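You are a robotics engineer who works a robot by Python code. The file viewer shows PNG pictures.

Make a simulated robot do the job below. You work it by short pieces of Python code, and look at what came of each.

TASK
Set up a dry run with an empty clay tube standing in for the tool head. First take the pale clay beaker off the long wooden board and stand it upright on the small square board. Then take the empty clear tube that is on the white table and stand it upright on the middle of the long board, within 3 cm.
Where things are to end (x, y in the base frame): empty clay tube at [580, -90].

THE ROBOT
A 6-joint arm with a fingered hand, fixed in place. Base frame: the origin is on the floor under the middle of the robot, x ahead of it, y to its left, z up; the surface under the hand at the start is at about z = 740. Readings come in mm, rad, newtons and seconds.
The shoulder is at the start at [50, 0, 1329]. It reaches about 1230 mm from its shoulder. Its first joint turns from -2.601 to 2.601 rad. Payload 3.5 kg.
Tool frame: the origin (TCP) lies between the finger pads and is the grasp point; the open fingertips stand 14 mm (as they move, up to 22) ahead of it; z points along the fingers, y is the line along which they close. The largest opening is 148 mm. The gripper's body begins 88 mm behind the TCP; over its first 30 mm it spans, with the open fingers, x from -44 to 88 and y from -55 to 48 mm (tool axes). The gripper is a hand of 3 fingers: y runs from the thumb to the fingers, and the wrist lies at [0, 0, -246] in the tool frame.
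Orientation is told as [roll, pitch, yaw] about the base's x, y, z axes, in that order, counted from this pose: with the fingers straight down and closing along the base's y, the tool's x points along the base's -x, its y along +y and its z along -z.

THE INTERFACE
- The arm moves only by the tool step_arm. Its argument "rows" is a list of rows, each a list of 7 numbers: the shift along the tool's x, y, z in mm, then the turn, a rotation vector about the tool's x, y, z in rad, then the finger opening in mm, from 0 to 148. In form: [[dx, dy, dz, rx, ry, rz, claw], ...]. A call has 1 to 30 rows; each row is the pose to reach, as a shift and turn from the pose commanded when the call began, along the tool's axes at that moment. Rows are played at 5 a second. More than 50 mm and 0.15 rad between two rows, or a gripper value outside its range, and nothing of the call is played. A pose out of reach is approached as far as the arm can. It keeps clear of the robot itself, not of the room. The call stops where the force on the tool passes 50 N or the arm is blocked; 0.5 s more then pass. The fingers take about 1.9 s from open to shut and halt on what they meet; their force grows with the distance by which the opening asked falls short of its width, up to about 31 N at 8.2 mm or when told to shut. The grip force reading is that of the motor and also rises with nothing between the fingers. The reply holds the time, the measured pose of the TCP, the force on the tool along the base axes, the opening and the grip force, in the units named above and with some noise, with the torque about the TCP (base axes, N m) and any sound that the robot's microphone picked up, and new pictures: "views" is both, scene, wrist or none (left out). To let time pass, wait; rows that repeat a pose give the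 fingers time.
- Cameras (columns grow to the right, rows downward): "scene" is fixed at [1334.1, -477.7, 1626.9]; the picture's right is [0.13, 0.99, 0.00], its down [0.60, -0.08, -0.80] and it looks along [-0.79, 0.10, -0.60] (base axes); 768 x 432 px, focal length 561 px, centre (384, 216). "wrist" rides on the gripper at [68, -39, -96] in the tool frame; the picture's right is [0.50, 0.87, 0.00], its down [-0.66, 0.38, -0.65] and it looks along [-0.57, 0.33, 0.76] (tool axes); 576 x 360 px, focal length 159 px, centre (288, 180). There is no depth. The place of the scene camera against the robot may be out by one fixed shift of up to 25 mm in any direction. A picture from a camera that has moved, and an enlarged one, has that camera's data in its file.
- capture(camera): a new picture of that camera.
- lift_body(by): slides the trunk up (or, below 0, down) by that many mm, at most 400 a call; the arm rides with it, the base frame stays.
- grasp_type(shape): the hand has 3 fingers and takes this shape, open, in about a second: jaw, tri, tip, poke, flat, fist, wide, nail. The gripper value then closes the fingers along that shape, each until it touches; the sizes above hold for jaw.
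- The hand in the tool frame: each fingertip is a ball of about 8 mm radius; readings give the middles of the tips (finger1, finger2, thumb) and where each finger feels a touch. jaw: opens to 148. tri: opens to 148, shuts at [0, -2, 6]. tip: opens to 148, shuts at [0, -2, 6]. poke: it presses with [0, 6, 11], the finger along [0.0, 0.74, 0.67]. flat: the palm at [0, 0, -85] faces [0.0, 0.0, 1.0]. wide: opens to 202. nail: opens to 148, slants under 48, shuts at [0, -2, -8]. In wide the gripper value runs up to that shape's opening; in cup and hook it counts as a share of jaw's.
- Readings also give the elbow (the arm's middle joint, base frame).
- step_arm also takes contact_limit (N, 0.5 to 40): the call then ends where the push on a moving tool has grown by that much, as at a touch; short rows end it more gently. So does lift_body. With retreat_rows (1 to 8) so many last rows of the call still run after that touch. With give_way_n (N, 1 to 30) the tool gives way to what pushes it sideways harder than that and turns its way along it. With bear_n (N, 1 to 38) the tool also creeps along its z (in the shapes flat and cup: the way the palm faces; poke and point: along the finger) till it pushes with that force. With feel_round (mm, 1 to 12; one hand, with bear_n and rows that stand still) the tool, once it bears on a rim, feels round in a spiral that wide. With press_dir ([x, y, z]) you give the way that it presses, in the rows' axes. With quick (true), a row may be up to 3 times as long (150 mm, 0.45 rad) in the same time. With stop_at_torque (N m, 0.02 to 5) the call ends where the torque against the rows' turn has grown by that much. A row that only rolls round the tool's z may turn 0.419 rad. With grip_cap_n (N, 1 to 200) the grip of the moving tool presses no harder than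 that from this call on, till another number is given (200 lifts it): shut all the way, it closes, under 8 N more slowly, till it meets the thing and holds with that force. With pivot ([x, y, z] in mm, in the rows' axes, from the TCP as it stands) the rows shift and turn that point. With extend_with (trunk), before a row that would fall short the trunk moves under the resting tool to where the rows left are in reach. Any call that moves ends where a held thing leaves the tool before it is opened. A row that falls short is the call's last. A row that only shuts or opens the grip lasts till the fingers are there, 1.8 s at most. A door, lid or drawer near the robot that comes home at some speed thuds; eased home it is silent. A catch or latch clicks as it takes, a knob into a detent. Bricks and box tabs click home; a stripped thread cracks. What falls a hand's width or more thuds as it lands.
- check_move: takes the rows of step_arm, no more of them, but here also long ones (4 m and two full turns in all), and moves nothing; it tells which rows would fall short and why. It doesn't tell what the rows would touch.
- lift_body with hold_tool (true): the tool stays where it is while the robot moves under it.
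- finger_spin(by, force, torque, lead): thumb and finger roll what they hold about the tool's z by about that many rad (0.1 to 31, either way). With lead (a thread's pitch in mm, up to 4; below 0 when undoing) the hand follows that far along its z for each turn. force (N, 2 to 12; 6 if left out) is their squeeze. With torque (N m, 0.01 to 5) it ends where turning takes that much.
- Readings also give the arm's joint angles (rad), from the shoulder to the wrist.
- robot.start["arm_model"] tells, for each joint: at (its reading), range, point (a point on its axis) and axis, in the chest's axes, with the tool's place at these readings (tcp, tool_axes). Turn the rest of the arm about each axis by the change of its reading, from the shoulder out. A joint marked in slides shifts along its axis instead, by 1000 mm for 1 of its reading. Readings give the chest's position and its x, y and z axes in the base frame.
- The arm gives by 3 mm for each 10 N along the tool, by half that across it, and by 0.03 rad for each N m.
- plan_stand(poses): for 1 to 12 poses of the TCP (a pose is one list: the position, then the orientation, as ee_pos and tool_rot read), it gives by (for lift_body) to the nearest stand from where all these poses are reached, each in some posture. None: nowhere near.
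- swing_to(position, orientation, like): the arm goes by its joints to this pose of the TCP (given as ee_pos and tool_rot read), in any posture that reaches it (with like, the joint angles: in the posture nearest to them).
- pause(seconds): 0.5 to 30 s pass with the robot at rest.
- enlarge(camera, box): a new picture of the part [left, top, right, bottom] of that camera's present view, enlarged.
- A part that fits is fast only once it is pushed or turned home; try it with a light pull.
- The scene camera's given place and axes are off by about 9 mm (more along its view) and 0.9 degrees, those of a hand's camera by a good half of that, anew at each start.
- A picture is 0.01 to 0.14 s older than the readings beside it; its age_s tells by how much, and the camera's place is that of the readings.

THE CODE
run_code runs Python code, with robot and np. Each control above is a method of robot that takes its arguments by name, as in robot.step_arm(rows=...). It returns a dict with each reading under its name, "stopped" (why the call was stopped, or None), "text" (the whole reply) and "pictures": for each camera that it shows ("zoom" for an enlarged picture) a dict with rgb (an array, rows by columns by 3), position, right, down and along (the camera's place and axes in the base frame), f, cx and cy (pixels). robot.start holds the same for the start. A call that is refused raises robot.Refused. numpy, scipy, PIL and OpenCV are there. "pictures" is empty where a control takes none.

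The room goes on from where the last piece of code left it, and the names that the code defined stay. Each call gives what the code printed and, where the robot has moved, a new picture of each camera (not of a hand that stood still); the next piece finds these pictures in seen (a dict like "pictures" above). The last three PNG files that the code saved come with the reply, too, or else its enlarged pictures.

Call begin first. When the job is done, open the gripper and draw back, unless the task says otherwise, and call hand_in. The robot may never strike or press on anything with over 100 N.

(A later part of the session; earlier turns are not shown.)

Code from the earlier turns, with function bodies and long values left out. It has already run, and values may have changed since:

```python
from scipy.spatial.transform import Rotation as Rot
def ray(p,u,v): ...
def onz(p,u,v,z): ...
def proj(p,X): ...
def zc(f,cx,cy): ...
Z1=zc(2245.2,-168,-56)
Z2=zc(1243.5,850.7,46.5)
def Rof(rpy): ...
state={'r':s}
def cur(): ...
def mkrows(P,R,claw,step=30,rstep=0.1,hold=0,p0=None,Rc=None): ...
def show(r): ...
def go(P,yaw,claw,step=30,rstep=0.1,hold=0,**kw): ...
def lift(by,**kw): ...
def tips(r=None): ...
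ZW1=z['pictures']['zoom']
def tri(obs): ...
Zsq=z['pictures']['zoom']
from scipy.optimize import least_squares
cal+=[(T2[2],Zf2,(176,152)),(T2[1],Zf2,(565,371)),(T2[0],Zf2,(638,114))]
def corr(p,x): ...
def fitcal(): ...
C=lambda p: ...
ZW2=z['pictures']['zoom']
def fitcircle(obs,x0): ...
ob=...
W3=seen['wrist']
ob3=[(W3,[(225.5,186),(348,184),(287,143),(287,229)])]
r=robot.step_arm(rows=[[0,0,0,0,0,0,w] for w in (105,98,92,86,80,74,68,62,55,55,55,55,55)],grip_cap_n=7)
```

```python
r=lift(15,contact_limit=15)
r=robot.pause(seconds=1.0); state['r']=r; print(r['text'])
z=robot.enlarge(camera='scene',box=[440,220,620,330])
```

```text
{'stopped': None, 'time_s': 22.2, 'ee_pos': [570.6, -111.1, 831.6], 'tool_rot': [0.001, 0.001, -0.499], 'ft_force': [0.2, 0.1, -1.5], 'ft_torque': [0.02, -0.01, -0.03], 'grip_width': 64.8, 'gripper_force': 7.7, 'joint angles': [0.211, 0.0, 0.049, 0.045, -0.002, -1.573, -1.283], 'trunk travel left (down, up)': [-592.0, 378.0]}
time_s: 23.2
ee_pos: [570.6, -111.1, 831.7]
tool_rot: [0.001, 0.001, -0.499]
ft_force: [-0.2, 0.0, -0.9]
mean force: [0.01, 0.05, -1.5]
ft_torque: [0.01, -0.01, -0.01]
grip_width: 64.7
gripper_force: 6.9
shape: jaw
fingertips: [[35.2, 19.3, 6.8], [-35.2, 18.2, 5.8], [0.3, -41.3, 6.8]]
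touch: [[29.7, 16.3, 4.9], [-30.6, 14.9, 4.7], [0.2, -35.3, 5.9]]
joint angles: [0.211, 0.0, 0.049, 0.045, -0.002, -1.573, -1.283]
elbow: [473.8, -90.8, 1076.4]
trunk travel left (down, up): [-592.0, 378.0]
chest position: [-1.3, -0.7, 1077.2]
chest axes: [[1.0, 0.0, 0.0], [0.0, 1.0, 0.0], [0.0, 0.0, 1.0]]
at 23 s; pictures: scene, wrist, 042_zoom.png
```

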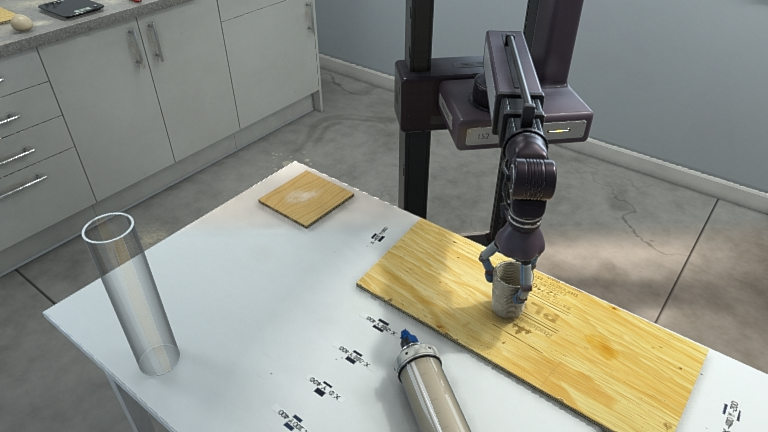

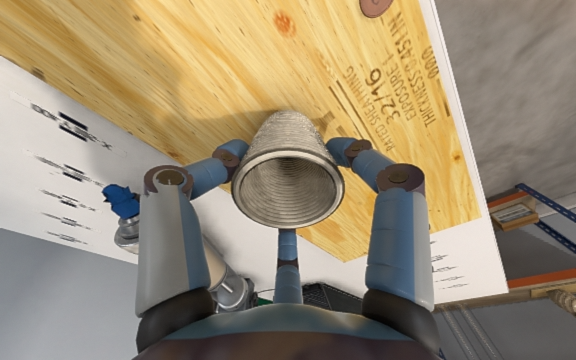

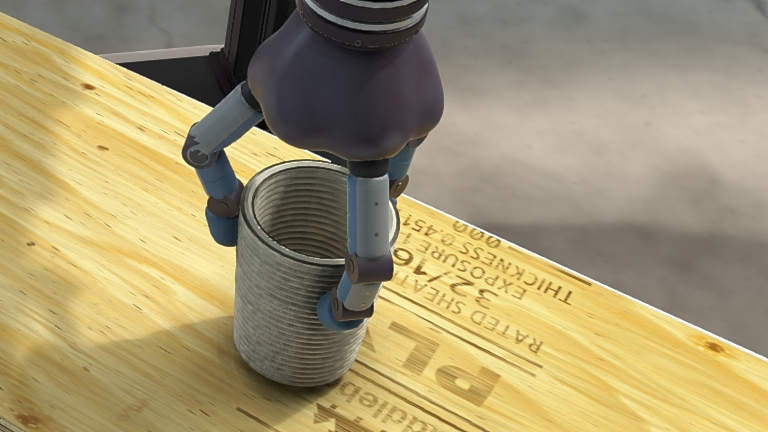

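```python
Wa=seen['wrist']
print(fitcircle([(Wa,[(231,188),(344,186),(287,149),(287,228)])],[570,-111,850,40]))
r=robot.step_arm(rows=[[0,0,0,0,0,0,50]]*4,grip_cap_n=12); state['r']=r; print(r['text'])
z=robot.enlarge(camera='wrist',box=[192,110,384,240])
r=lift(15,contact_limit=15)
r=robot.pause(seconds=1.5); state['r']=r; print(r['text'])
z=robot.enlarge(camera='wrist',box=[192,110,384,240])
z=robot.enlarge(camera='scene',box=[440,220,620,330])
```

```text
(array([ 493.1, -112.6,  928.9,    0. ]), array([ 0.,  0., -0., -0.]))
time_s: 24.2
ee_pos: [570.6, -111.1, 831.7]
tool_rot: [0.001, 0.001, -0.499]
ft_force: [-0.6, 0.3, -1.3]
mean force: [-0.17, 0.33, -1.73]
ft_torque: [-0.01, 0.0, 0.0]
grip_width: 62.8
gripper_force: 11.7
shape: jaw
fingertips: [[34.2, 20.2, 5.7], [-35.1, 18.6, 5.5], [-0.8, -38.8, 6.2]]
touch: [[30.1, 17.6, 4.7], [-29.8, 16.0, 4.7], [0.0, -34.5, 4.5]]
joint angles: [0.211, 0.0, 0.049, 0.045, -0.002, -1.573, -1.283]
elbow: [473.8, -90.8, 1076.4]
joints allow a turn about the tool's z of: [4.189, -1.571]
trunk travel left (down, up): [-592.0, 378.0]
chest position: [-1.3, -0.7, 1077.2]
chest axes: [[1.0, 0.0, 0.0], [0.0, 1.0, 0.0], [0.0, 0.0, 1.0]]
{'stopped': None, 'time_s': 25.8, 'ee_pos': [570.4, -111.3, 845.2], 'tool_rot': [0.001, 0.001, -0.499], 'ft_force': [0.6, 0.5, -0.8], 'ft_torque': [0.0, 0.0, 0.05], 'grip_width': 63.4, 'gripper_force': 11.9, 'joint angles': [0.211, 0.0, 0.049, 0.045, -0.002, -1.573, -1.283], 'trunk travel left (down, up)': [-607.0, 363.0]}
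time_s: 27.2
ee_pos: [570.4, -111.3, 845.3]
tool_rot: [0.001, 0.001, -0.499]
ft_force: [0.7, -0.3, -1.8]
mean force: [-0.11, -0.01, -1.45]
ft_torque: [0.02, -0.03, 0.0]
grip_width: 62.9
gripper_force: 11.6
shape: jaw
fingertips: [[34.2, 20.2, 5.7], [-33.7, 19.7, 5.0], [-0.8, -38.8, 6.2]]
touch: [[28.7, 17.7, 4.2], [-28.3, 18.7, 5.4], [-0.6, -32.9, 5.3]]
joint angles: [0.211, 0.0, 0.049, 0.045, -0.002, -1.573, -1.283]
elbow: [472.1, -90.1, 1092.4]
trunk travel left (down, up): [-607.0, 363.0]
chest position: [0.6, 0.5, 1091.8]
chest axes: [[1.0, 0.0, 0.0], [0.0, 1.0, 0.0], [0.0, 0.0, 1.0]]
at 27 s; pictures: scene, wrist, 045_zoom.png, 048_zoom.png, 049_zoom.png
```

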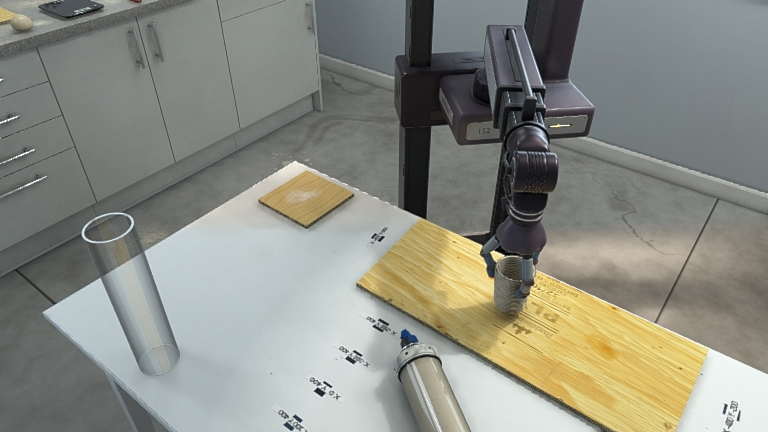

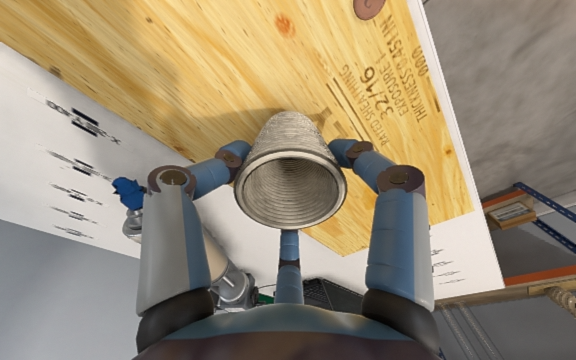

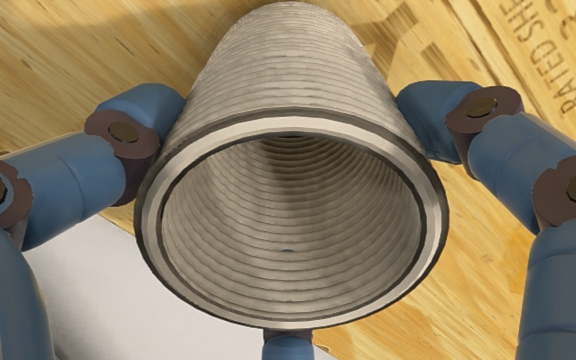

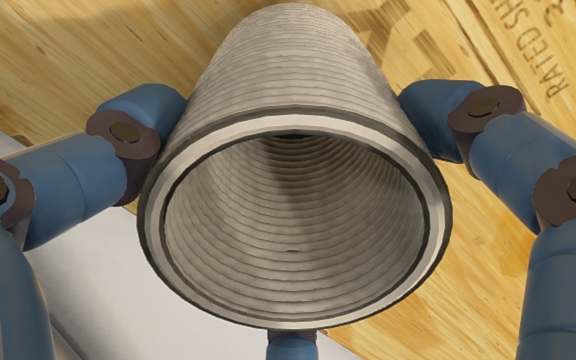

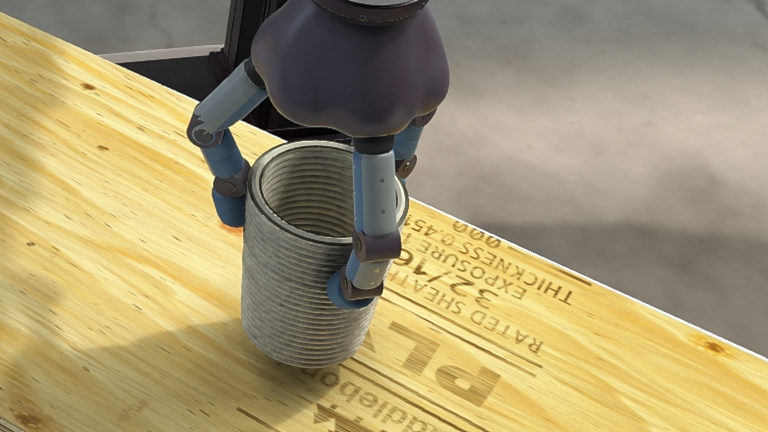

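```python
def pathrows(pts,claw):
    p0,Rc=cur(); rows=[]
    for P,yaw in pts:
        d=Rc.T@(np.array(P,float)-p0); rv=Rot.from_matrix(Rc.T@Rof([0,0,yaw])).as_rotvec()
        rows.append([float(x) for x in (*d,*rv,claw)])
    return rows
def arc(P1,yaw1,claw,n=28):
    p0,_=cur(); y0=state['r']['tool_rot'][2]
    a0=np.arctan2(p0[1],p0[0]-50); r0=np.hypot(p0[1],p0[0]-50)
    a1=np.arctan2(P1[1],P1[0]-50); r1=np.hypot(P1[1],P1[0]-50)
    pts=[]
    for i in range(1,n+1):
        t=i/n; t=0.5*t+0.5*(0.5-0.5*np.cos(np.pi*t))
        a=a0+(a1-a0)*t; rr=r0+(r1-r0)*t
        pts.append(([50+rr*np.cos(a),rr*np.sin(a),p0[2]],y0+(yaw1-y0)*t))
    return pathrows(pts,claw)
r=lift(60)
rows=arc([113,-510],-0.5,50)
c=robot.check_move(rows=rows); print(c['text'])
if 'every row' in c['text']:
    r=robot.step_arm(rows=rows); state['r']=r; print(r['text'])
    z=robot.enlarge(camera='scene',box=[220,110,400,240])
```

```text
{'stopped': None, 'time_s': 28.8, 'ee_pos': [571.4, -111.2, 908.1], 'tool_rot': [0.001, 0.001, -0.499], 'ft_force': [0.2, -0.4, -2.1], 'ft_torque': [0.0, 0.04, 0.01], 'grip_width': 63.3, 'gripper_force': 11.3, 'joint angles': [0.211, 0.0, 0.049, 0.045, -0.002, -1.573, -1.281], 'trunk travel left (down, up)': [-667.0, 303.0]}
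every row is in reach
fingertips at the last pose, as now bent (base frame): [[92.0, -475.0, 901.0], [151.0, -509.0, 903.0], [93.0, -544.0, 902.0]]
time_s: 35.0
ee_pos: [111.5, -509.4, 907.8]
tool_rot: [-0.007, -0.001, -0.499]
ft_force: [0.1, 0.2, -0.5]
ft_torque: [-0.01, 0.01, -0.02]
grip_width: 62.9
gripper_force: 11.7
shape: jaw
fingertips: [[34.2, 20.2, 5.7], [-33.6, 20.5, 4.2], [-0.8, -38.8, 6.2]]
touch: [[29.7, 19.0, 5.7], [-28.6, 17.6, 5.1], [-0.3, -33.0, 5.2]]
joint angles: [1.45, 0.0, 0.037, 0.035, -0.002, -1.564, -2.52]
elbow: [100.1, -409.5, 1155.5]
joints allow a turn about the tool's z of: [5.411, -0.349]
trunk travel left (down, up): [-667.0, 303.0]
chest position: [0.9, -1.1, 1153.3]
chest axes: [[1.0, 0.0, 0.0], [0.0, 1.0, 0.0001], [0.0, -0.0001, 1.0]]
at 35 s; pictures: scene, wrist, 054_zoom.png
```

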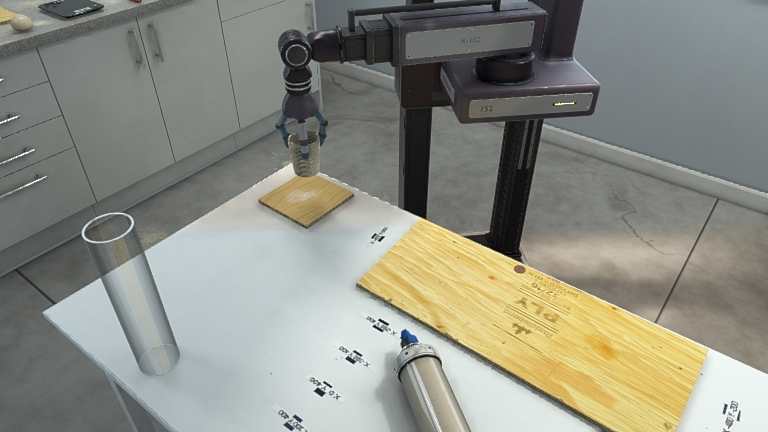

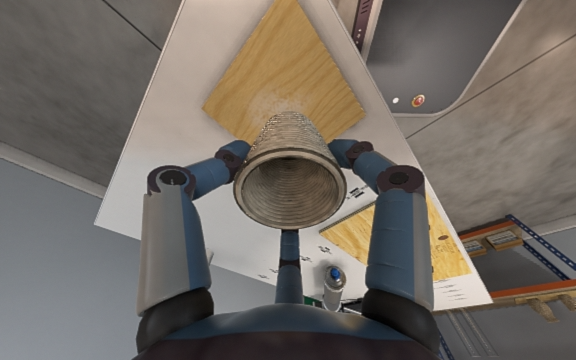

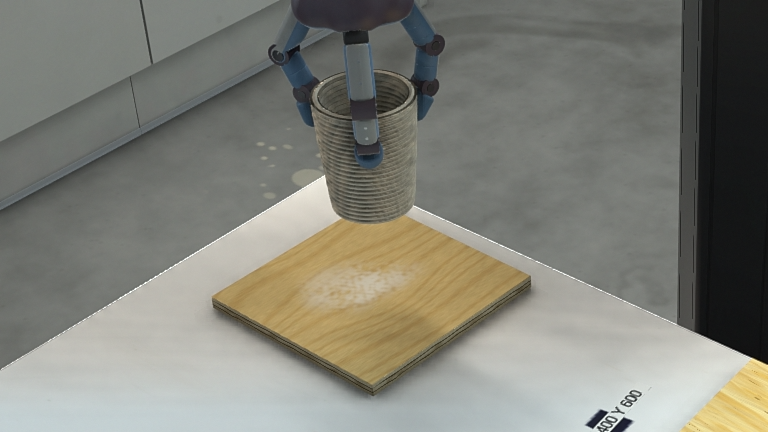

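```python
W4=seen['wrist']; Zb=z['pictures']['zoom']
a=onz(W4,202,107,752); b=onz(W4,367,115,752); print(a,b,(a+b)/2,np.linalg.norm(a-b))
print(tri([(W4,(202,107)),(C(Zsq),(109,237))]),tri([(W4,(367,115)),(C(Zsq),(686,198))]))
for X in tips(): print(X,proj(C(Zb),X))
```

```text
[ 109.9 -639.7  752. ] [ 115.2 -388.5  752. ] [ 112.5 -514.1  752. ] 251.26584324601546
(array([ 109.9, -637.3,  752.2]), [array([1.6, 0.1]), array([-4.6, -1.8])]) (array([ 115.3, -386. ,  751. ]), [array([ 1.3, -0.1]), array([-3.7,  2. ])])
[  91.1 -475.3  901.9] [401.6 104. ]
[ 150.8 -507.5  903.5] [360.2 146.5]
[  93.6 -543.9  901.9] [309.7 111.9]
at 35 s; pictures: none, as the robot has not moved
```

```python
r=go([113,-512,907.8],-0.5,50)
r=lift(-62)
for i in range(6):
    r=lift(-5,contact_limit=2)
    p=robot.pause(seconds=0.6); state['r']=p; print('  ',p['ee_pos'],p['mean force'])
    if r['stopped'] or p['mean force'][2]>-0.5: break
z=robot.enlarge(camera='scene',box=[220,110,400,240])
```

```text
{'stopped': None, 'time_s': 35.6, 'ee_pos': [112.8, -512.0, 907.8], 'tool_rot': [0.001, 0.003, -0.498], 'ft_force': [0.1, -0.1, -1.3], 'ft_torque': [-0.03, 0.04, -0.03], 'grip_width': 62.9, 'gripper_force': 12.5, 'joint angles': [1.449, 0.0, 0.04, 0.037, 0.0, -1.573, -2.52], 'trunk travel left (down, up)': [-667.0, 303.0]}
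{'stopped': None, 'time_s': 37.1, 'ee_pos': [113.9, -512.7, 845.5], 'tool_rot': [0.001, 0.003, -0.498], 'ft_force': [-0.1, 0.2, -0.3], 'ft_torque': [-0.02, 0.0, 0.0], 'grip_width': 62.9, 'gripper_force': 11.3, 'joint angles': [1.449, 0.0, 0.04, 0.037, 0.0, -1.573, -2.52], 'trunk travel left (down, up)': [-605.0, 365.0]}
{'stopped': None, 'time_s': 38.0, 'ee_pos': [111.5, -514.6, 840.8], 'tool_rot': [0.001, 0.003, -0.498], 'ft_force': [-0.1, 0.6, -1.1], 'ft_torque': [-0.03, -0.01, 0.01], 'grip_width': 62.9, 'gripper_force': 11.7, 'joint angles': [1.449, 0.0, 0.04, 0.037, 0.0, -1.573, -2.52], 'trunk travel left (down, up)': [-600.0, 370.0]}
   [111.5, -514.6, 840.7] [-0.16, -0.25, -1.42]
{'stopped': None, 'time_s': 39.6, 'ee_pos': [113.5, -513.7, 835.0], 'tool_rot': [0.001, 0.003, -0.498], 'ft_force': [0.1, 0.7, -1.0], 'ft_torque': [-0.03, 0.0, -0.04], 'grip_width': 63.5, 'gripper_force': 12.1, 'joint angles': [1.449, 0.0, 0.04, 0.037, 0.0, -1.573, -2.519], 'trunk travel left (down, up)': [-595.0, 375.0]}
   [113.1, -513.8, 835.0] [0.14, -0.05, -1.48]
{'stopped': None, 'time_s': 41.2, 'ee_pos': [112.9, -514.2, 830.2], 'tool_rot': [0.001, 0.003, -0.498], 'ft_force': [0.3, 0.5, -1.3], 'ft_torque': [-0.01, -0.02, 0.0], 'grip_width': 63.5, 'gripper_force': 11.9, 'joint angles': [1.449, 0.0, 0.04, 0.037, 0.0, -1.573, -2.52], 'trunk travel left (down, up)': [-590.0, 380.0]}
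   [112.9, -514.2, 830.2] [-0.03, -0.36, -1.21]
{'stopped': 'the force on the tool changed by as much as was asked; the commanded pose is now the measured one', 'time_s': 43.0, 'ee_pos': [112.9, -514.0, 825.7], 'tool_rot': [0.001, 0.003, -0.498], 'ft_force': [0.0, 0.6, -2.3], 'ft_torque': [-0.01, 0.04, 0.04], 'grip_width': 63.4, 'gripper_force': 12.0, 'joint angles': [1.449, 0.0, 0.04, 0.037, -0.002, -1.574, -2.52], 'trunk travel left (down, up)': [-587.0, 383.0]}
   [112.9, -514.0, 825.9] [-0.15, 0.12, -1.77]
at 44 s; pictures: scene, wrist, 066_zoom.png
```

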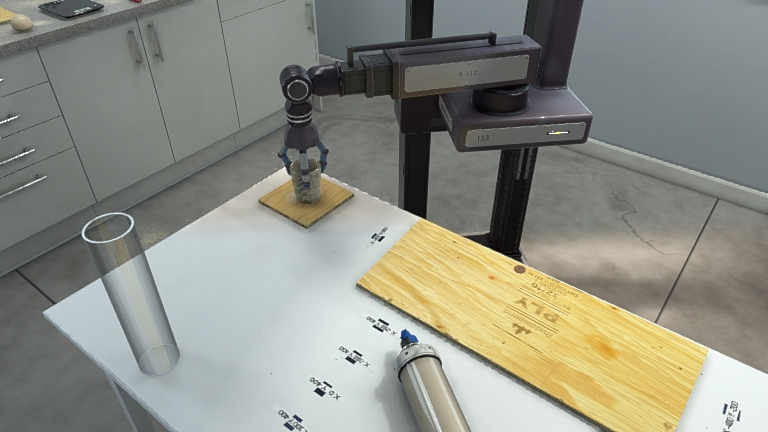

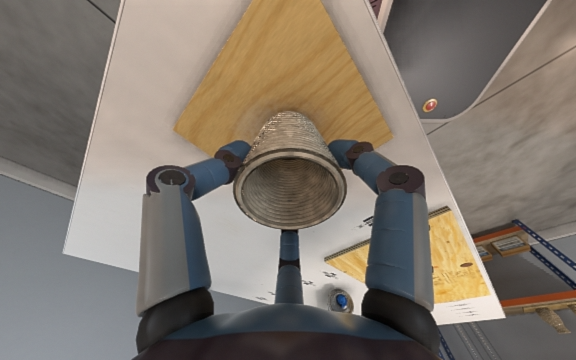

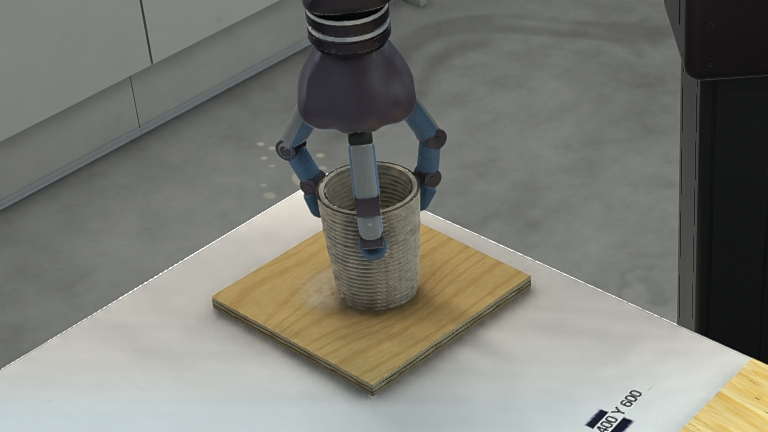

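```python
for i in range(7):
    r=robot.lift_body(by=-2,contact_limit=5)
    p=robot.pause(seconds=0.8); state['r']=p; print(r['stopped'],p['ee_pos'],p['mean force'],p['trunk travel left (down, up)'])
    if r['stopped'] or p['mean force'][2]>0.0: break
z=robot.enlarge(camera='scene',box=[240,130,380,235])
```

```text
the force on the tool changed by as much as was asked; the commanded pose is now the measured one [112.8, -513.2, 826.0] [-0.22, 0.26, -1.12] [-586.0, 384.0]
at 46 s; pictures: scene, wrist, 070_zoom.png
```

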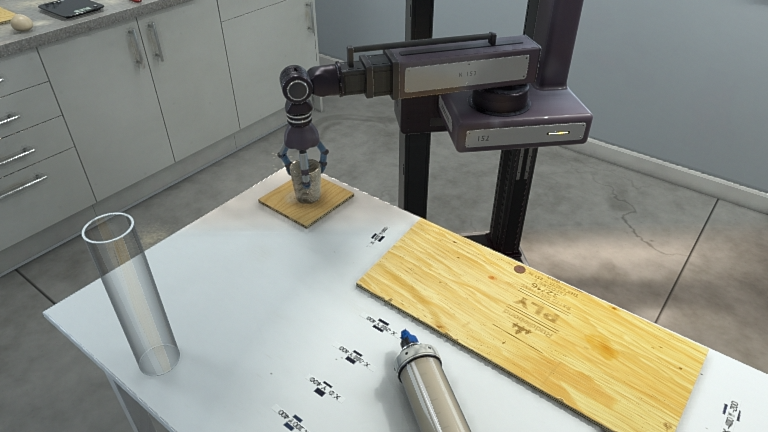

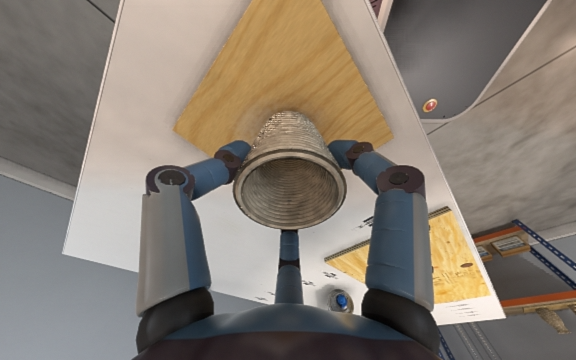

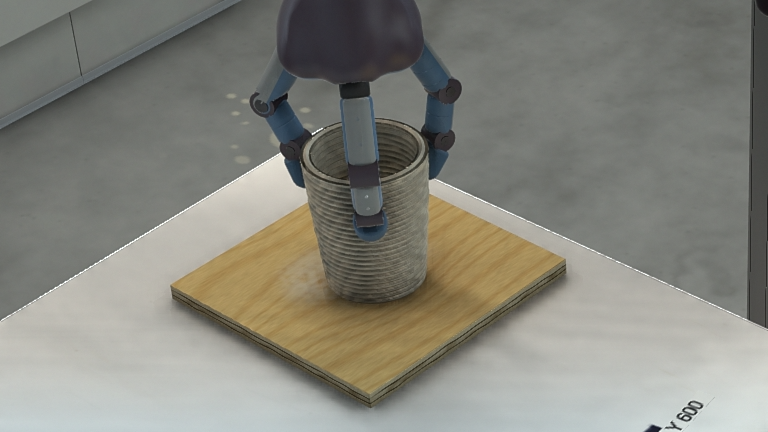

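```python
r=robot.step_arm(rows=[[0,0,0,0,0,0,w] for w in (62,66,70,75,80,88,98,110,120,120)]); state['r']=r; print(r['text'])
z=robot.enlarge(camera='scene',box=[240,130,380,235])
```

```text
time_s: 58.5
ee_pos: [112.8, -513.1, 826.1]
tool_rot: [0.001, 0.003, -0.498]
ft_force: [0.2, 0.5, -0.7]
mean force: [-0.02, -0.05, -0.04]
ft_torque: [0.01, -0.02, 0.04]
grip_width: 115.7
gripper_force: 0.0
shape: jaw
fingertips: [[59.5, 34.0, 5.9], [-59.4, 34.6, 6.4], [-0.2, -67.8, 6.2]]
joint angles: [1.449, 0.0, 0.04, 0.037, 0.0, -1.573, -2.52]
elbow: [103.8, -415.6, 1072.0]
joints allow a turn about the tool's z of: [5.411, -0.349]
trunk travel left (down, up): [-586.0, 384.0]
chest position: [0.3, -0.3, 1073.1]
chest axes: [[1.0, 0.0, 0.0001], [0.0, 1.0, 0.0], [-0.0001, 0.0, 1.0]]
at 59 s; pictures: scene, wrist, 073_zoom.png
```

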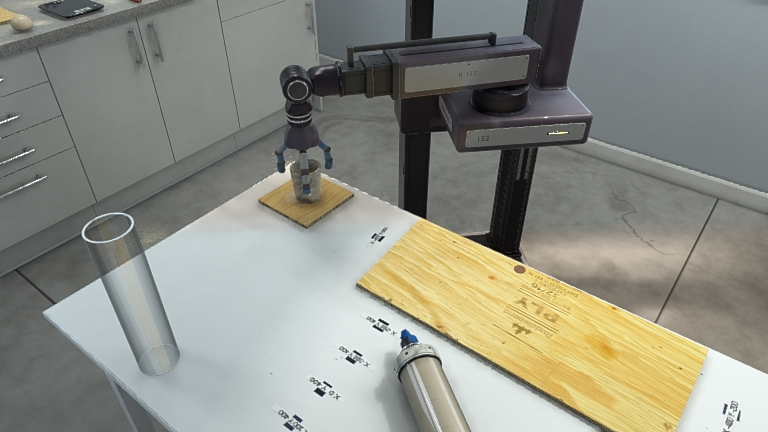

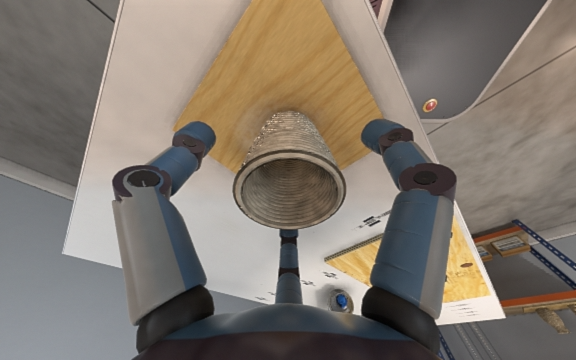

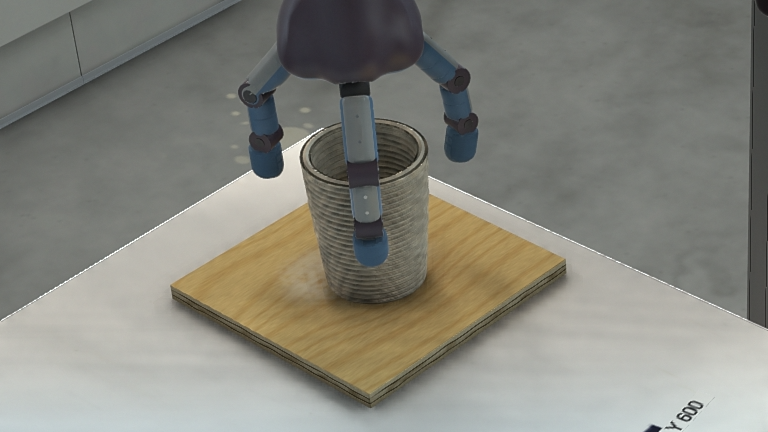

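```python
Zc=z['pictures']['zoom']; T3=tips()
cal+=[(T3[2],Zc,(266,161)),(T3[0],Zc,(461,145)),(T3[1],Zc,(371,249))]
cx=fitcal()
r=lift(80)
r=lift(290)
print('tube base',fitcircle([(C(Z2),[(307,377),(398,355),(362,331),(342,402)])],[600,-810,740,40]) if 0 else [onz(C(Z2),*p,740) for p in [(307,377),(398,355),(352.5,366),(362,331),(342,402)]])
for zz in (1040,1060,1080,1100):
    print('tube top',zz,[onz(C(Z2),*p,zz) for p in [(181,86),(297,58),(239,72)]])
z=robot.enlarge(camera='scene',box=[45,190,173,262]); Zt=z['pictures']['zoom']
z=robot.enlarge(camera='scene',box=[95,315,223,387]); Ztb=z['pictures']['zoom']
```

```text
[-3.  12.8 -9.6] [ -5.4 -10.2   2.7] [ 0.5  0.2 -0.9 -0.5  1.   0.6 -0.  -0.2  0.1  0.   1.5  0.7 -2.1  0.
 -0.  -0.9 -0.2  0.9 -0.6 -0.4 -0.9  0.2]
{'stopped': None, 'time_s': 60.0, 'ee_pos': [112.9, -513.5, 905.5], 'tool_rot': [0.001, 0.003, -0.498], 'ft_force': [-0.9, 0.7, -0.5], 'ft_torque': [0.05, -0.01, 0.0], 'grip_width': 115.7, 'gripper_force': 0.0, 'joint angles': [1.449, 0.0, 0.04, 0.037, 0.0, -1.573, -2.52], 'trunk travel left (down, up)': [-666.0, 304.0]}
{'stopped': None, 'time_s': 63.8, 'ee_pos': [113.7, -513.5, 1196.2], 'tool_rot': [0.001, 0.003, -0.498], 'ft_force': [0.2, 0.6, -0.9], 'ft_torque': [0.03, 0.0, 0.01], 'grip_width': 115.7, 'gripper_force': 0.1, 'joint angles': [1.449, 0.0, 0.04, 0.038, 0.0, -1.573, -2.52], 'trunk travel left (down, up)': [-956.0, 14.0]}
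tube base [array([ 606. , -845.4,  740. ]), array([ 592.3, -771.4,  740. ]), array([ 599.2, -808.7,  740. ]), array([ 560.8, -807.4,  740. ]), array([ 636.4, -810.6,  740. ])]
tube top 1040 [array([ 574. , -862.1, 1040. ]), array([ 551.1, -785.2, 1040. ]), array([ 562.7, -824.2, 1040. ])]
tube top 1060 [array([ 600.2, -848.3, 1060. ]), array([ 578.1, -774.1, 1060. ]), array([ 589.3, -811.7, 1060. ])]
tube top 1080 [array([ 626.4, -834.6, 1080. ]), array([ 605.1, -763. , 1080. ]), array([ 615.9, -799.3, 1080. ])]
tube top 1100 [array([ 652.7, -820.8, 1100. ]), array([ 632.2, -751.9, 1100. ]), array([ 642.6, -786.8, 1100. ])]
at 64 s; pictures: scene, wrist, 077_zoom.png, 078_zoom.png
```

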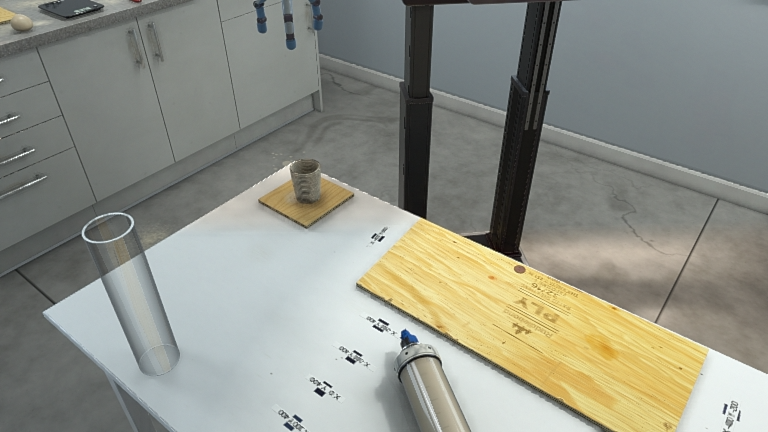

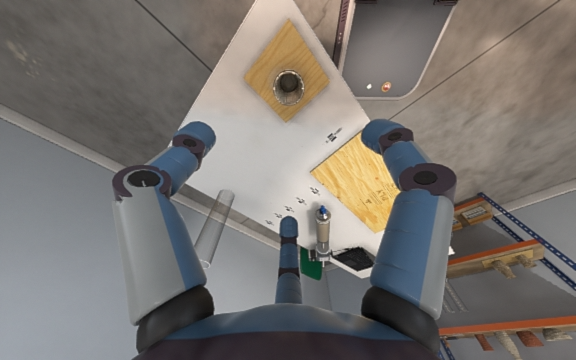

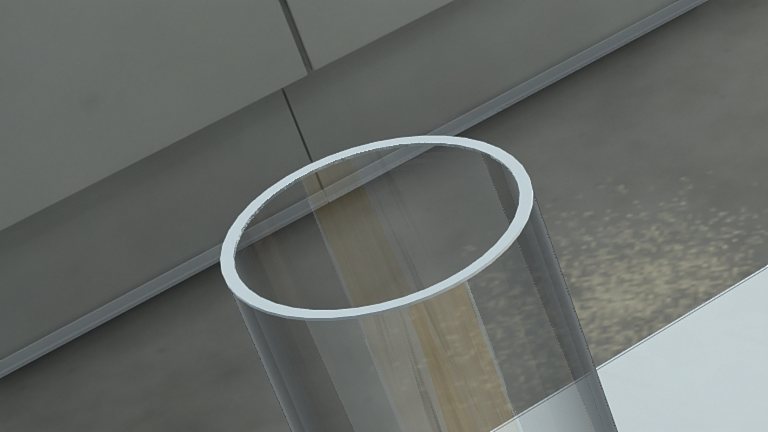

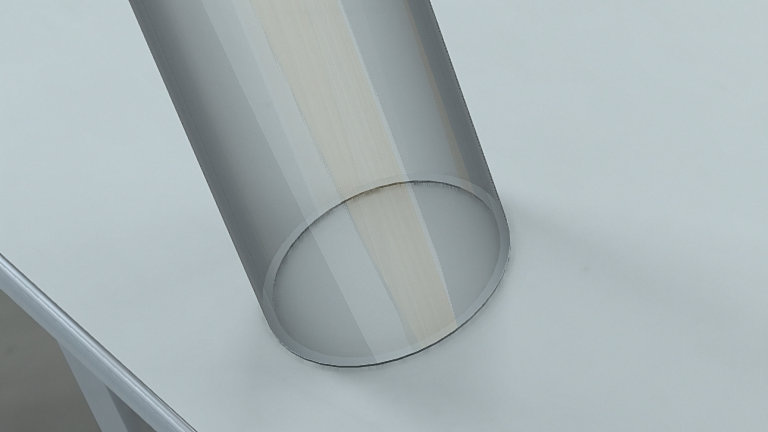

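```python
rows=arc([598,-808],-0.5,125,n=22)
c=robot.check_move(rows=rows); print(c['text'])
if 'every row' in c['text']:
    r=robot.step_arm(rows=rows+[rows[-1]]*2); state['r']=r; print(r['text'])
    z=robot.enlarge(camera='wrist',box=[208,60,368,160]); ZT1=z['pictures']['zoom']
    z=robot.enlarge(camera='scene',box=[0,80,250,260]); ZS1=z['pictures']['zoom']
```

```text
every row is in reach
fingertips at the last pose, as now bent (base frame): [[562.0, -751.0, 1190.0], [665.0, -807.0, 1190.0], [564.0, -868.0, 1190.0]]
time_s: 68.9
ee_pos: [596.9, -809.5, 1195.6]
tool_rot: [0.001, 0.003, -0.498]
ft_force: [0.9, 0.3, 0.3]
mean force: [0.04, 0.05, 0.39]
ft_torque: [0.03, -0.01, -0.02]
grip_width: 123.0
gripper_force: 0.0
shape: jaw
fingertips: [[60.8, 35.4, 5.9], [-59.8, 35.0, 5.6], [-0.2, -70.8, 5.5]]
joint angles: [0.976, 0.0, 0.269, 0.267, 0.0, -1.573, -2.047]
elbow: [541.3, -725.2, 1439.8]
joints allow a turn about the tool's z of: [5.061, -0.873]
trunk travel left (down, up): [-956.0, 14.0]
chest position: [-0.0, 0.1, 1440.4]
chest axes: [[1.0, 0.0, 0.0], [0.0, 1.0, 0.0001], [0.0, -0.0001, 1.0]]
at 69 s; pictures: scene, wrist, 082_zoom.png, 083_zoom.png
```

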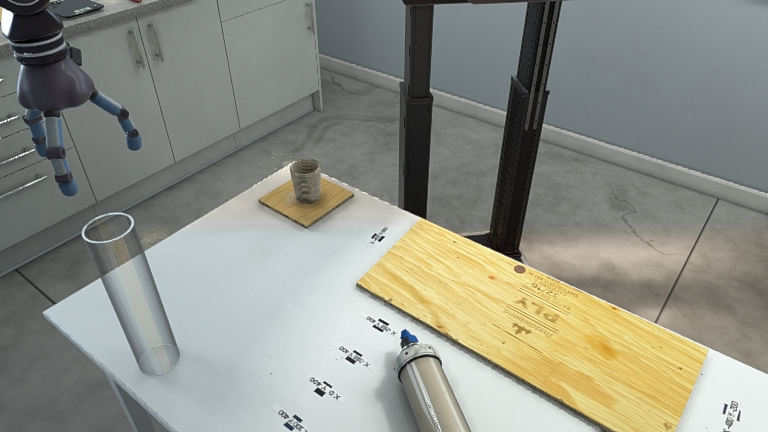

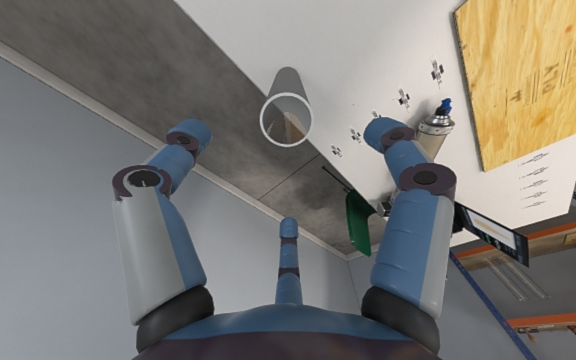

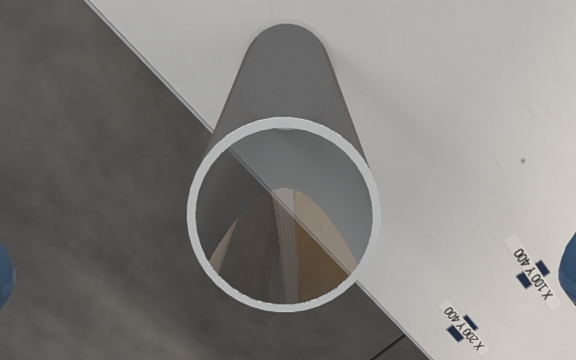

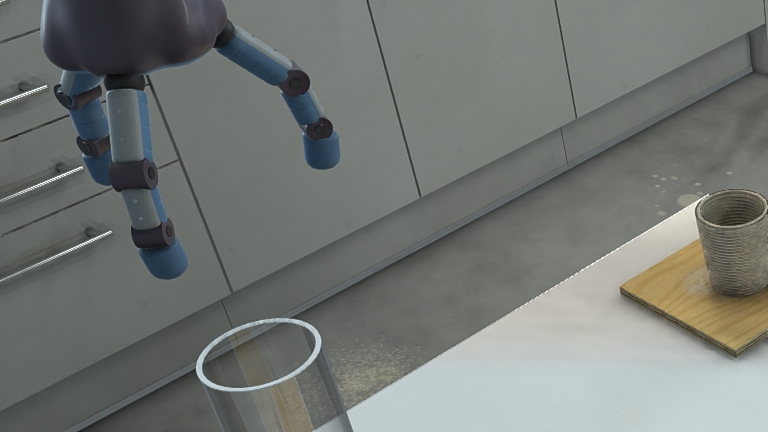

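```python
T4=tips()
cal+=[(T4[0],ZS1,(323,153)),(T4[1],ZS1,(167,260))]
cx=fitcal()
obT=[(ZT1,[(187,214),(382,214),(284,116),(284,312)]),(C(Zt),[(220,262),(534,193),(430,135),(320,318)])]
print(fitcircle(obT,[598,-808,1066,38]))
print('base',[onz(C(Ztb),*p,740) for p in [(261,300),(510,240),(385.5,270),(415,173),(345,367)]], onz(ZT1,286,24,740))
r=lift(-85)
z=robot.enlarge(camera='wrist',box=[192,80,384,200]); ZT2=z['pictures']['zoom']
z=robot.enlarge(camera='scene',box=[0,120,250,300])
```

```text
[ 1.1  7.9 -5.5] [ -3.3 -11.1   0.3] [ 1.8  0.1 -0.2 -0.8  1.   0.9 -0.4 -0.1 -0.6  0.4  1.9  0.7 -2.   0.
  0.4 -1.1 -2.5  0.8  0.7 -0.8  0.1  0.5 -0.4 -0.3 -0.9  0. ]
(array([ 603.9, -808.7, 1071.4,   37.7]), array([ 0.3, -0.9, -0.3,  0.1, -0.3,  0.9,  0.1, -0.1]))
base [array([ 607.2, -848.2,  740. ]), array([ 593.4, -773.2,  740. ]), array([ 600.4, -811. ,  740. ]), array([ 561.1, -808.5,  740. ]), array([ 637.1, -816.8,  740. ])] [ 571.7 -810.1  740. ]
{'stopped': None, 'time_s': 70.4, 'ee_pos': [596.7, -808.6, 1110.0], 'tool_rot': [0.001, 0.003, -0.498], 'ft_force': [0.4, 0.5, 0.3], 'ft_torque': [0.03, 0.01, 0.01], 'grip_width': 123.0, 'gripper_force': 0.1, 'joint angles': [0.976, 0.0, 0.269, 0.267, 0.002, -1.573, -2.047], 'trunk travel left (down, up)': [-871.0, 99.0]}
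at 70 s; pictures: scene, wrist, 086_zoom.png, 087_zoom.png
```

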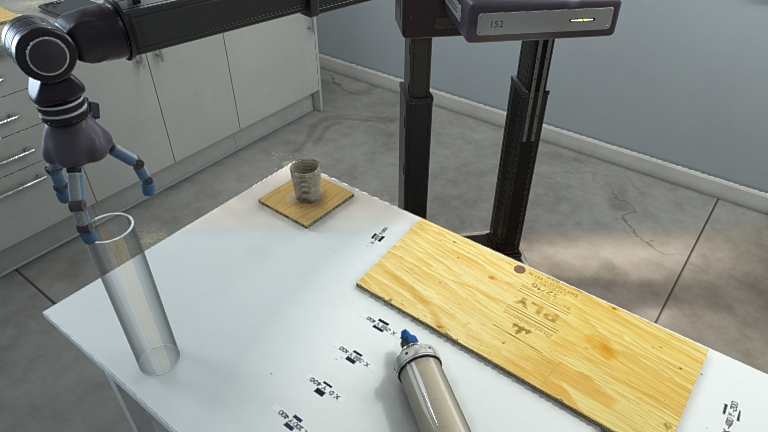

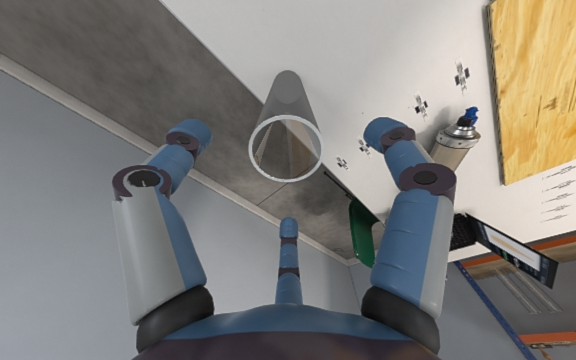

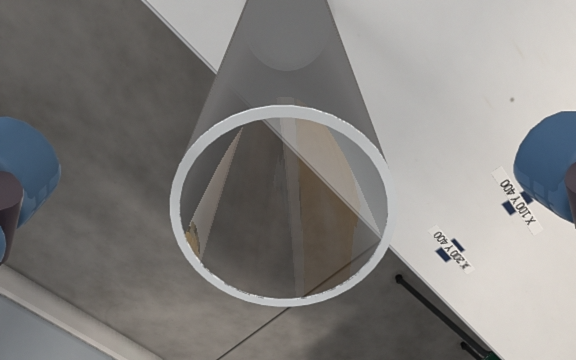

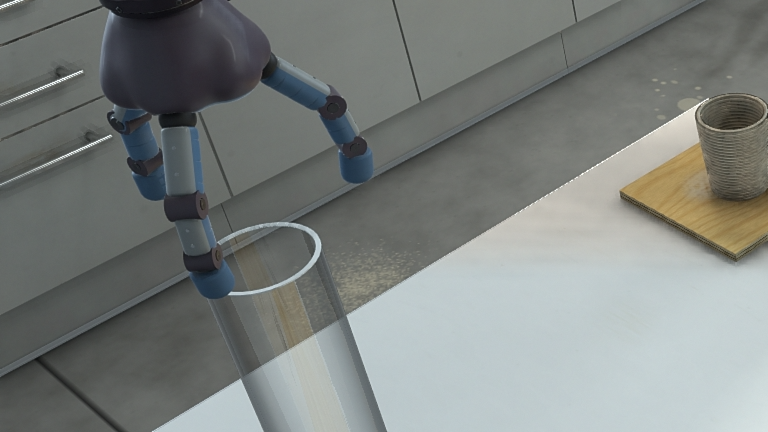

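```python
obT2=[(ZT2,[(169,205),(397,205),(284,104),(284,306)])]
print(fitcircle(obT+obT2,[598,-808,1066,38]))
print(fitcircle(obT[:1]+obT2,[598,-808,1066,38]))
# joint fit: all wrist views share the yaw, so one base-frame correction applies
wb=[(ZW2,[(191,155),(377,150),(284,60),(284,245)]),(ZW1,[(233,238),(351,238),(292,179),(292,299)])]+ob3
wt=obT[:1]+obT2
sb=[(C(Z1),[(262,168),(423,181),(326,122),(358,229)])]; st=obT[1:]
def res(x):
    e=[]
    for c,ws,ss in ((x[6:10],wb,sb),(x[10:14],wt,st)):
        for p,pts in [(corr(p,x[:6]),q) for p,q in ws]:
            for uv in pts:
                X=onz(p,*uv,c[2]); e.append((np.hypot(X[0]-c[0],X[1]-c[1])-c[3])/0.7)
        for p,pts in ss:
            for uv in pts:
                X=onz(p,*uv,c[2]); e.append((np.hypot(X[0]-c[0],X[1]-c[1])-c[3])/2)
    return np.r_[e,x[:3]/4,x[3:6]/0.008,(x[6]-565.7)/2,(x[7]+113.3)/2]
o=least_squares(res,[0,0,0,0,0,0,566,-112,848,39,600,-808,1068,38],x_scale=[1,1,1,.003,.003,.003]+[1]*8)
wx=o.x[:6]; print(o.x[:3],o.x[3:6]*1000,o.x[6:10],o.x[10:])
```

```text
(array([ 603.1, -809.2, 1070.6,   37.6]), array([ 0.1, -0.4, -1.1,  1.5, -0.1,  1.1,  0.6, -0.1, -0.1, -0.9,  0.7,
       -1.3]))
(array([ 607.7, -809.4, 1061.6,   39.4]), array([-0.4, -0.2, -0.2,  0.1,  0.1, -0.1,  0.6,  0.2]))
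[-3.1  0.3  3.9] [-5.5 11.6 -2.5] [ 564.4 -113.1  846.    39.5] [ 600.3 -810.4 1068.6   38.3]
at 70 s; pictures: none, as the robot has not moved
```

```python
r=go([601,-810,1110],-0.5,125,hold=1)
r=lift(-85,contact_limit=4)
print(r['text'])
z=robot.enlarge(camera='wrist',box=[172,120,404,265]); ZT3=z['pictures']['zoom']
z=robot.enlarge(camera='scene',box=[0,140,250,320])
```

```text
{'stopped': None, 'time_s': 71.0, 'ee_pos': [601.6, -808.9, 1109.9], 'tool_rot': [0.001, 0.003, -0.498], 'ft_force': [-0.3, -1.0, -0.5], 'ft_torque': [0.01, 0.04, 0.0], 'grip_width': 123.0, 'gripper_force': 0.1, 'joint angles': [0.974, 0.0, 0.271, 0.269, 0.0, -1.573, -2.044], 'trunk travel left (down, up)': [-871.0, 99.0]}
{'stopped': None, 'time_s': 76.8, 'ee_pos': [600.0, -808.7, 1025.4], 'tool_rot': [0.001, 0.003, -0.498], 'ft_force': [-0.3, 0.1, -0.8], 'ft_torque': [-0.01, -0.01, 0.03], 'grip_width': 123.0, 'gripper_force': 0.1, 'joint angles': [0.974, 0.0, 0.271, 0.269, 0.0, -1.573, -2.046], 'trunk travel left (down, up)': [-786.0, 184.0]}
time_s: 76.8
ee_pos: [600.0, -808.7, 1025.4]
tool_rot: [0.001, 0.003, -0.498]
ft_force: [-0.3, 0.1, -0.8]
ft_torque: [-0.01, -0.01, 0.03]
grip_width: 123.0
gripper_force: 0.1
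shape: jaw
fingertips: [[60.8, 35.4, 5.9], [-59.8, 35.0, 5.6], [-0.2, -70.8, 5.5]]
joint angles: [0.974, 0.0, 0.271, 0.269, 0.0, -1.573, -2.046]
elbow: [543.1, -727.8, 1273.3]
trunk travel left (down, up): [-786.0, 184.0]
chest position: [-0.2, -0.1, 1271.5]
chest axes: [[1.0, 0.0, 0.0], [0.0, 1.0, 0.0001], [0.0, -0.0001, 1.0]]
at 77 s; pictures: scene, wrist, 091_zoom.png, 092_zoom.png
```

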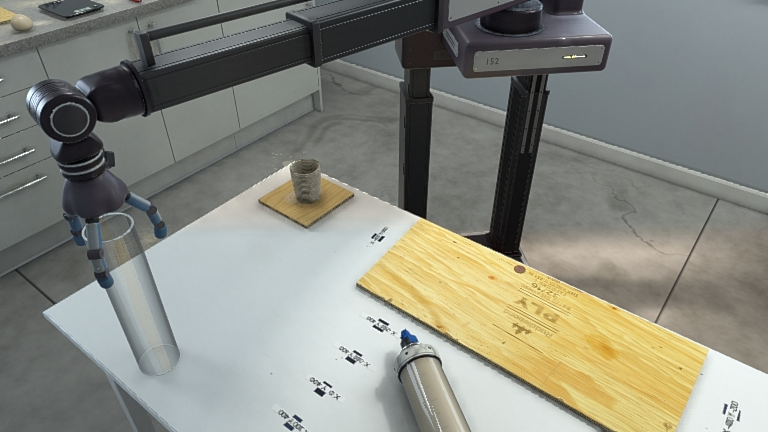

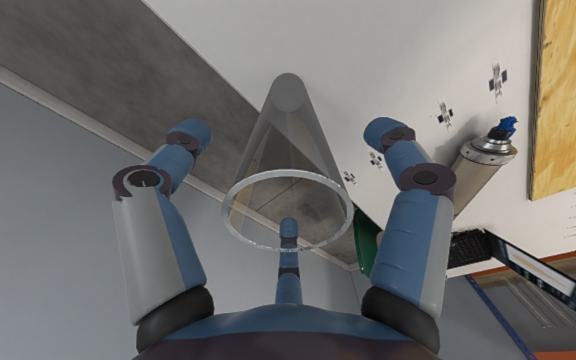

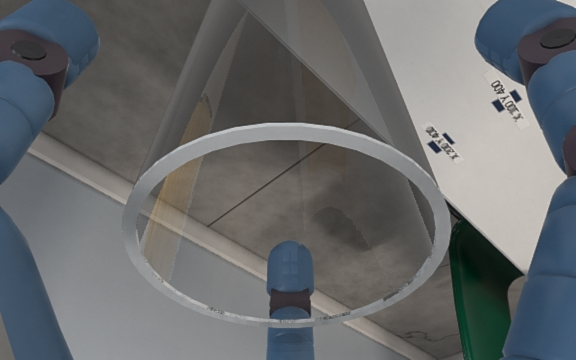

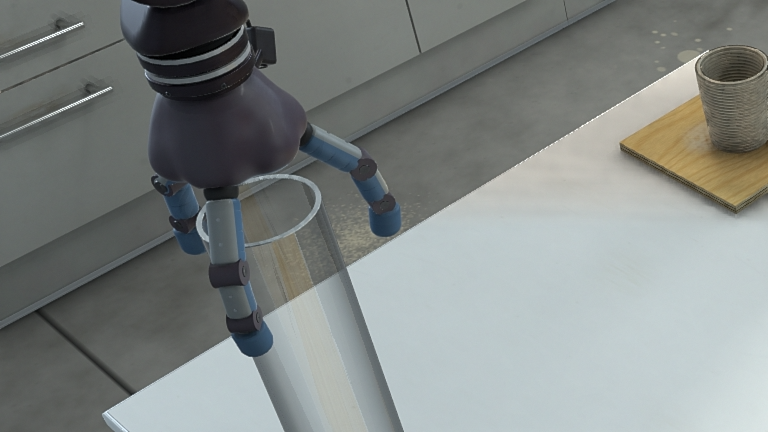

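```python
r=robot.step_arm(rows=[[0,0,0,0,0,0,w] for w in (112,102,96,91,87,83,79,75,71,66,60,55,55,55,55)],grip_cap_n=7); state['r']=r
print(r['text'])
r=robot.step_arm(rows=[[0,0,0,0,0,0,50]]*5,grip_cap_n=20); state['r']=r; print(r['text'])
z=robot.enlarge(camera='wrist',box=[172,120,404,265])
z=robot.enlarge(camera='scene',box=[0,150,300,390])
```

```text
time_s: 81.9
ee_pos: [600.0, -808.8, 1025.3]
tool_rot: [-0.001, 0.003, -0.498]
ft_force: [-0.2, -0.5, -0.2]
mean force: [-0.19, 0.0, -0.03]
ft_torque: [-0.03, 0.02, -0.02]
grip_width: 70.3
gripper_force: 7.1
shape: jaw
fingertips: [[38.0, 20.6, 4.9], [-34.8, 20.8, 5.0], [0.2, -44.3, 5.9]]
touch: [[31.8, 17.6, 4.9], [-30.0, 18.0, 4.4], [-0.6, -39.2, 6.1]]
joint angles: [0.974, 0.0, 0.271, 0.269, 0.0, -1.573, -2.044]
elbow: [543.1, -727.8, 1273.3]
joints allow a turn about the tool's z of: [5.061, -0.873]
trunk travel left (down, up): [-786.0, 184.0]
chest position: [-0.2, -0.2, 1271.5]
chest axes: [[1.0, 0.0, 0.0], [0.0, 1.0, 0.0002], [0.0, -0.0002, 1.0]]
time_s: 83.1
ee_pos: [600.1, -808.8, 1025.2]
tool_rot: [0.001, 0.003, -0.498]
ft_force: [-0.2, 0.1, -0.4]
mean force: [-0.15, -0.32, 0.02]
ft_torque: [-0.02, 0.03, 0.01]
grip_width: 69.2
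gripper_force: 19.9
shape: jaw
fingertips: [[35.9, 20.9, 5.1], [-34.9, 20.4, 4.8], [-0.1, -44.4, 4.6]]
touch: [[31.2, 17.3, 4.7], [-29.5, 17.3, 4.4], [-0.7, -38.5, 5.4]]
joint angles: [0.974, 0.0, 0.271, 0.269, 0.0, -1.573, -2.044]
elbow: [543.1, -727.8, 1273.3]
joints allow a turn about the tool's z of: [5.061, -0.873]
trunk travel left (down, up): [-786.0, 184.0]
chest position: [-0.1, -0.3, 1271.5]
chest axes: [[1.0, 0.0, 0.0], [0.0, 1.0, 0.0002], [0.0, -0.0002, 1.0]]
at 83 s; pictures: scene, wrist, 096_zoom.png, 097_zoom.png
```

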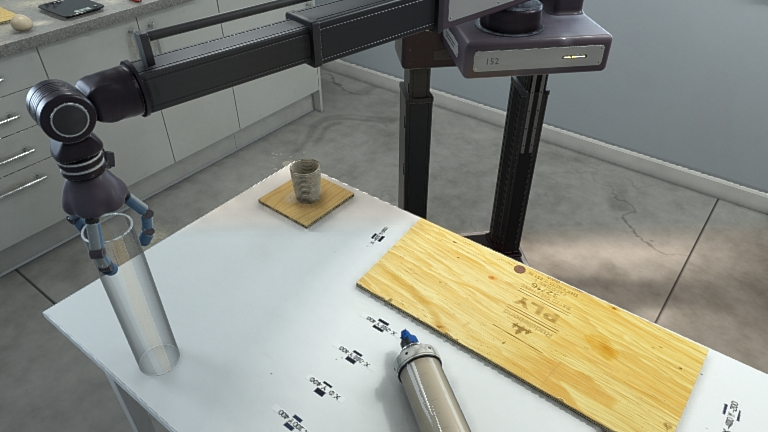

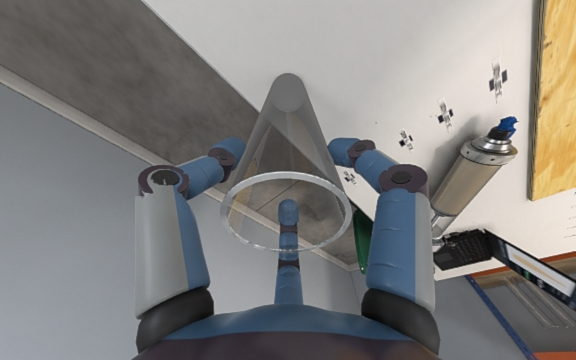

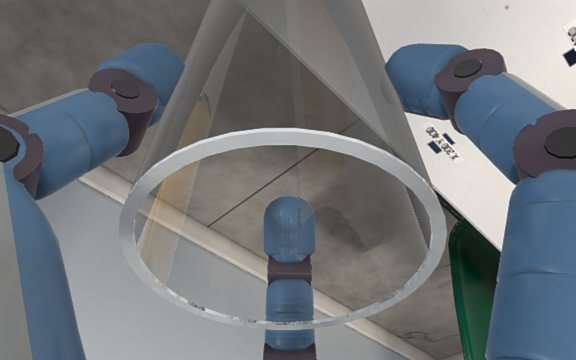

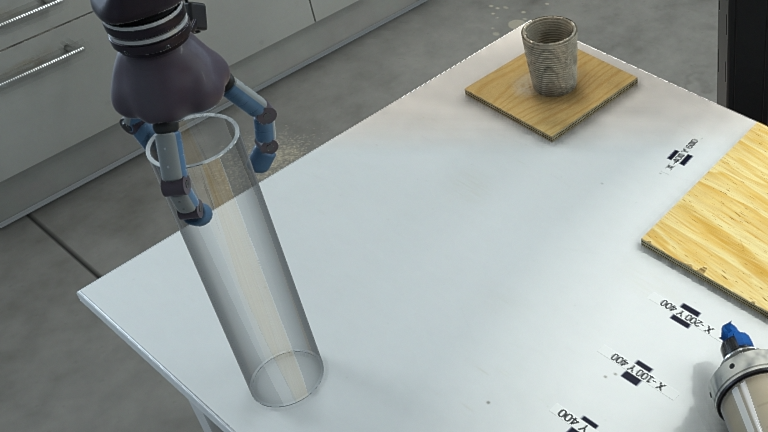

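```python
r=lift(15,contact_limit=15)
r=robot.pause(seconds=1.5); state['r']=r; print(r['text'])
z=robot.enlarge(camera='wrist',box=[172,120,404,265])
z=robot.enlarge(camera='scene',box=[0,150,300,390])
```

```text
{'stopped': None, 'time_s': 84.6, 'ee_pos': [601.7, -809.8, 1040.2], 'tool_rot': [0.001, 0.003, -0.498], 'ft_force': [-1.9, 1.0, -2.2], 'ft_torque': [0.01, 0.03, -0.01], 'grip_width': 69.2, 'gripper_force': 20.4, 'joint angles': [0.974, 0.0, 0.271, 0.269, 0.002, -1.573, -2.044], 'trunk travel left (down, up)': [-801.0, 169.0]}
time_s: 86.1
ee_pos: [601.7, -809.9, 1040.3]
tool_rot: [0.001, 0.003, -0.498]
ft_force: [0.9, -0.1, -2.2]
mean force: [-0.13, -0.08, -2.73]
ft_torque: [0.01, 0.01, -0.02]
grip_width: 69.2
gripper_force: 20.1
shape: jaw
fingertips: [[35.9, 20.9, 5.1], [-34.9, 20.4, 4.8], [-0.1, -44.4, 4.6]]
touch: [[31.5, 17.8, 4.4], [-30.8, 16.8, 6.0], [-0.1, -39.4, 5.2]]
joint angles: [0.974, 0.0, 0.271, 0.269, 0.002, -1.573, -2.044]
elbow: [546.5, -727.9, 1289.7]
trunk travel left (down, up): [-801.0, 169.0]
chest position: [0.2, -0.3, 1287.1]
chest axes: [[1.0, 0.0, -0.0001], [0.0, 1.0, 0.0003], [0.0001, -0.0003, 1.0]]
at 86 s; pictures: scene, wrist, 101_zoom.png, 102_zoom.png
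```

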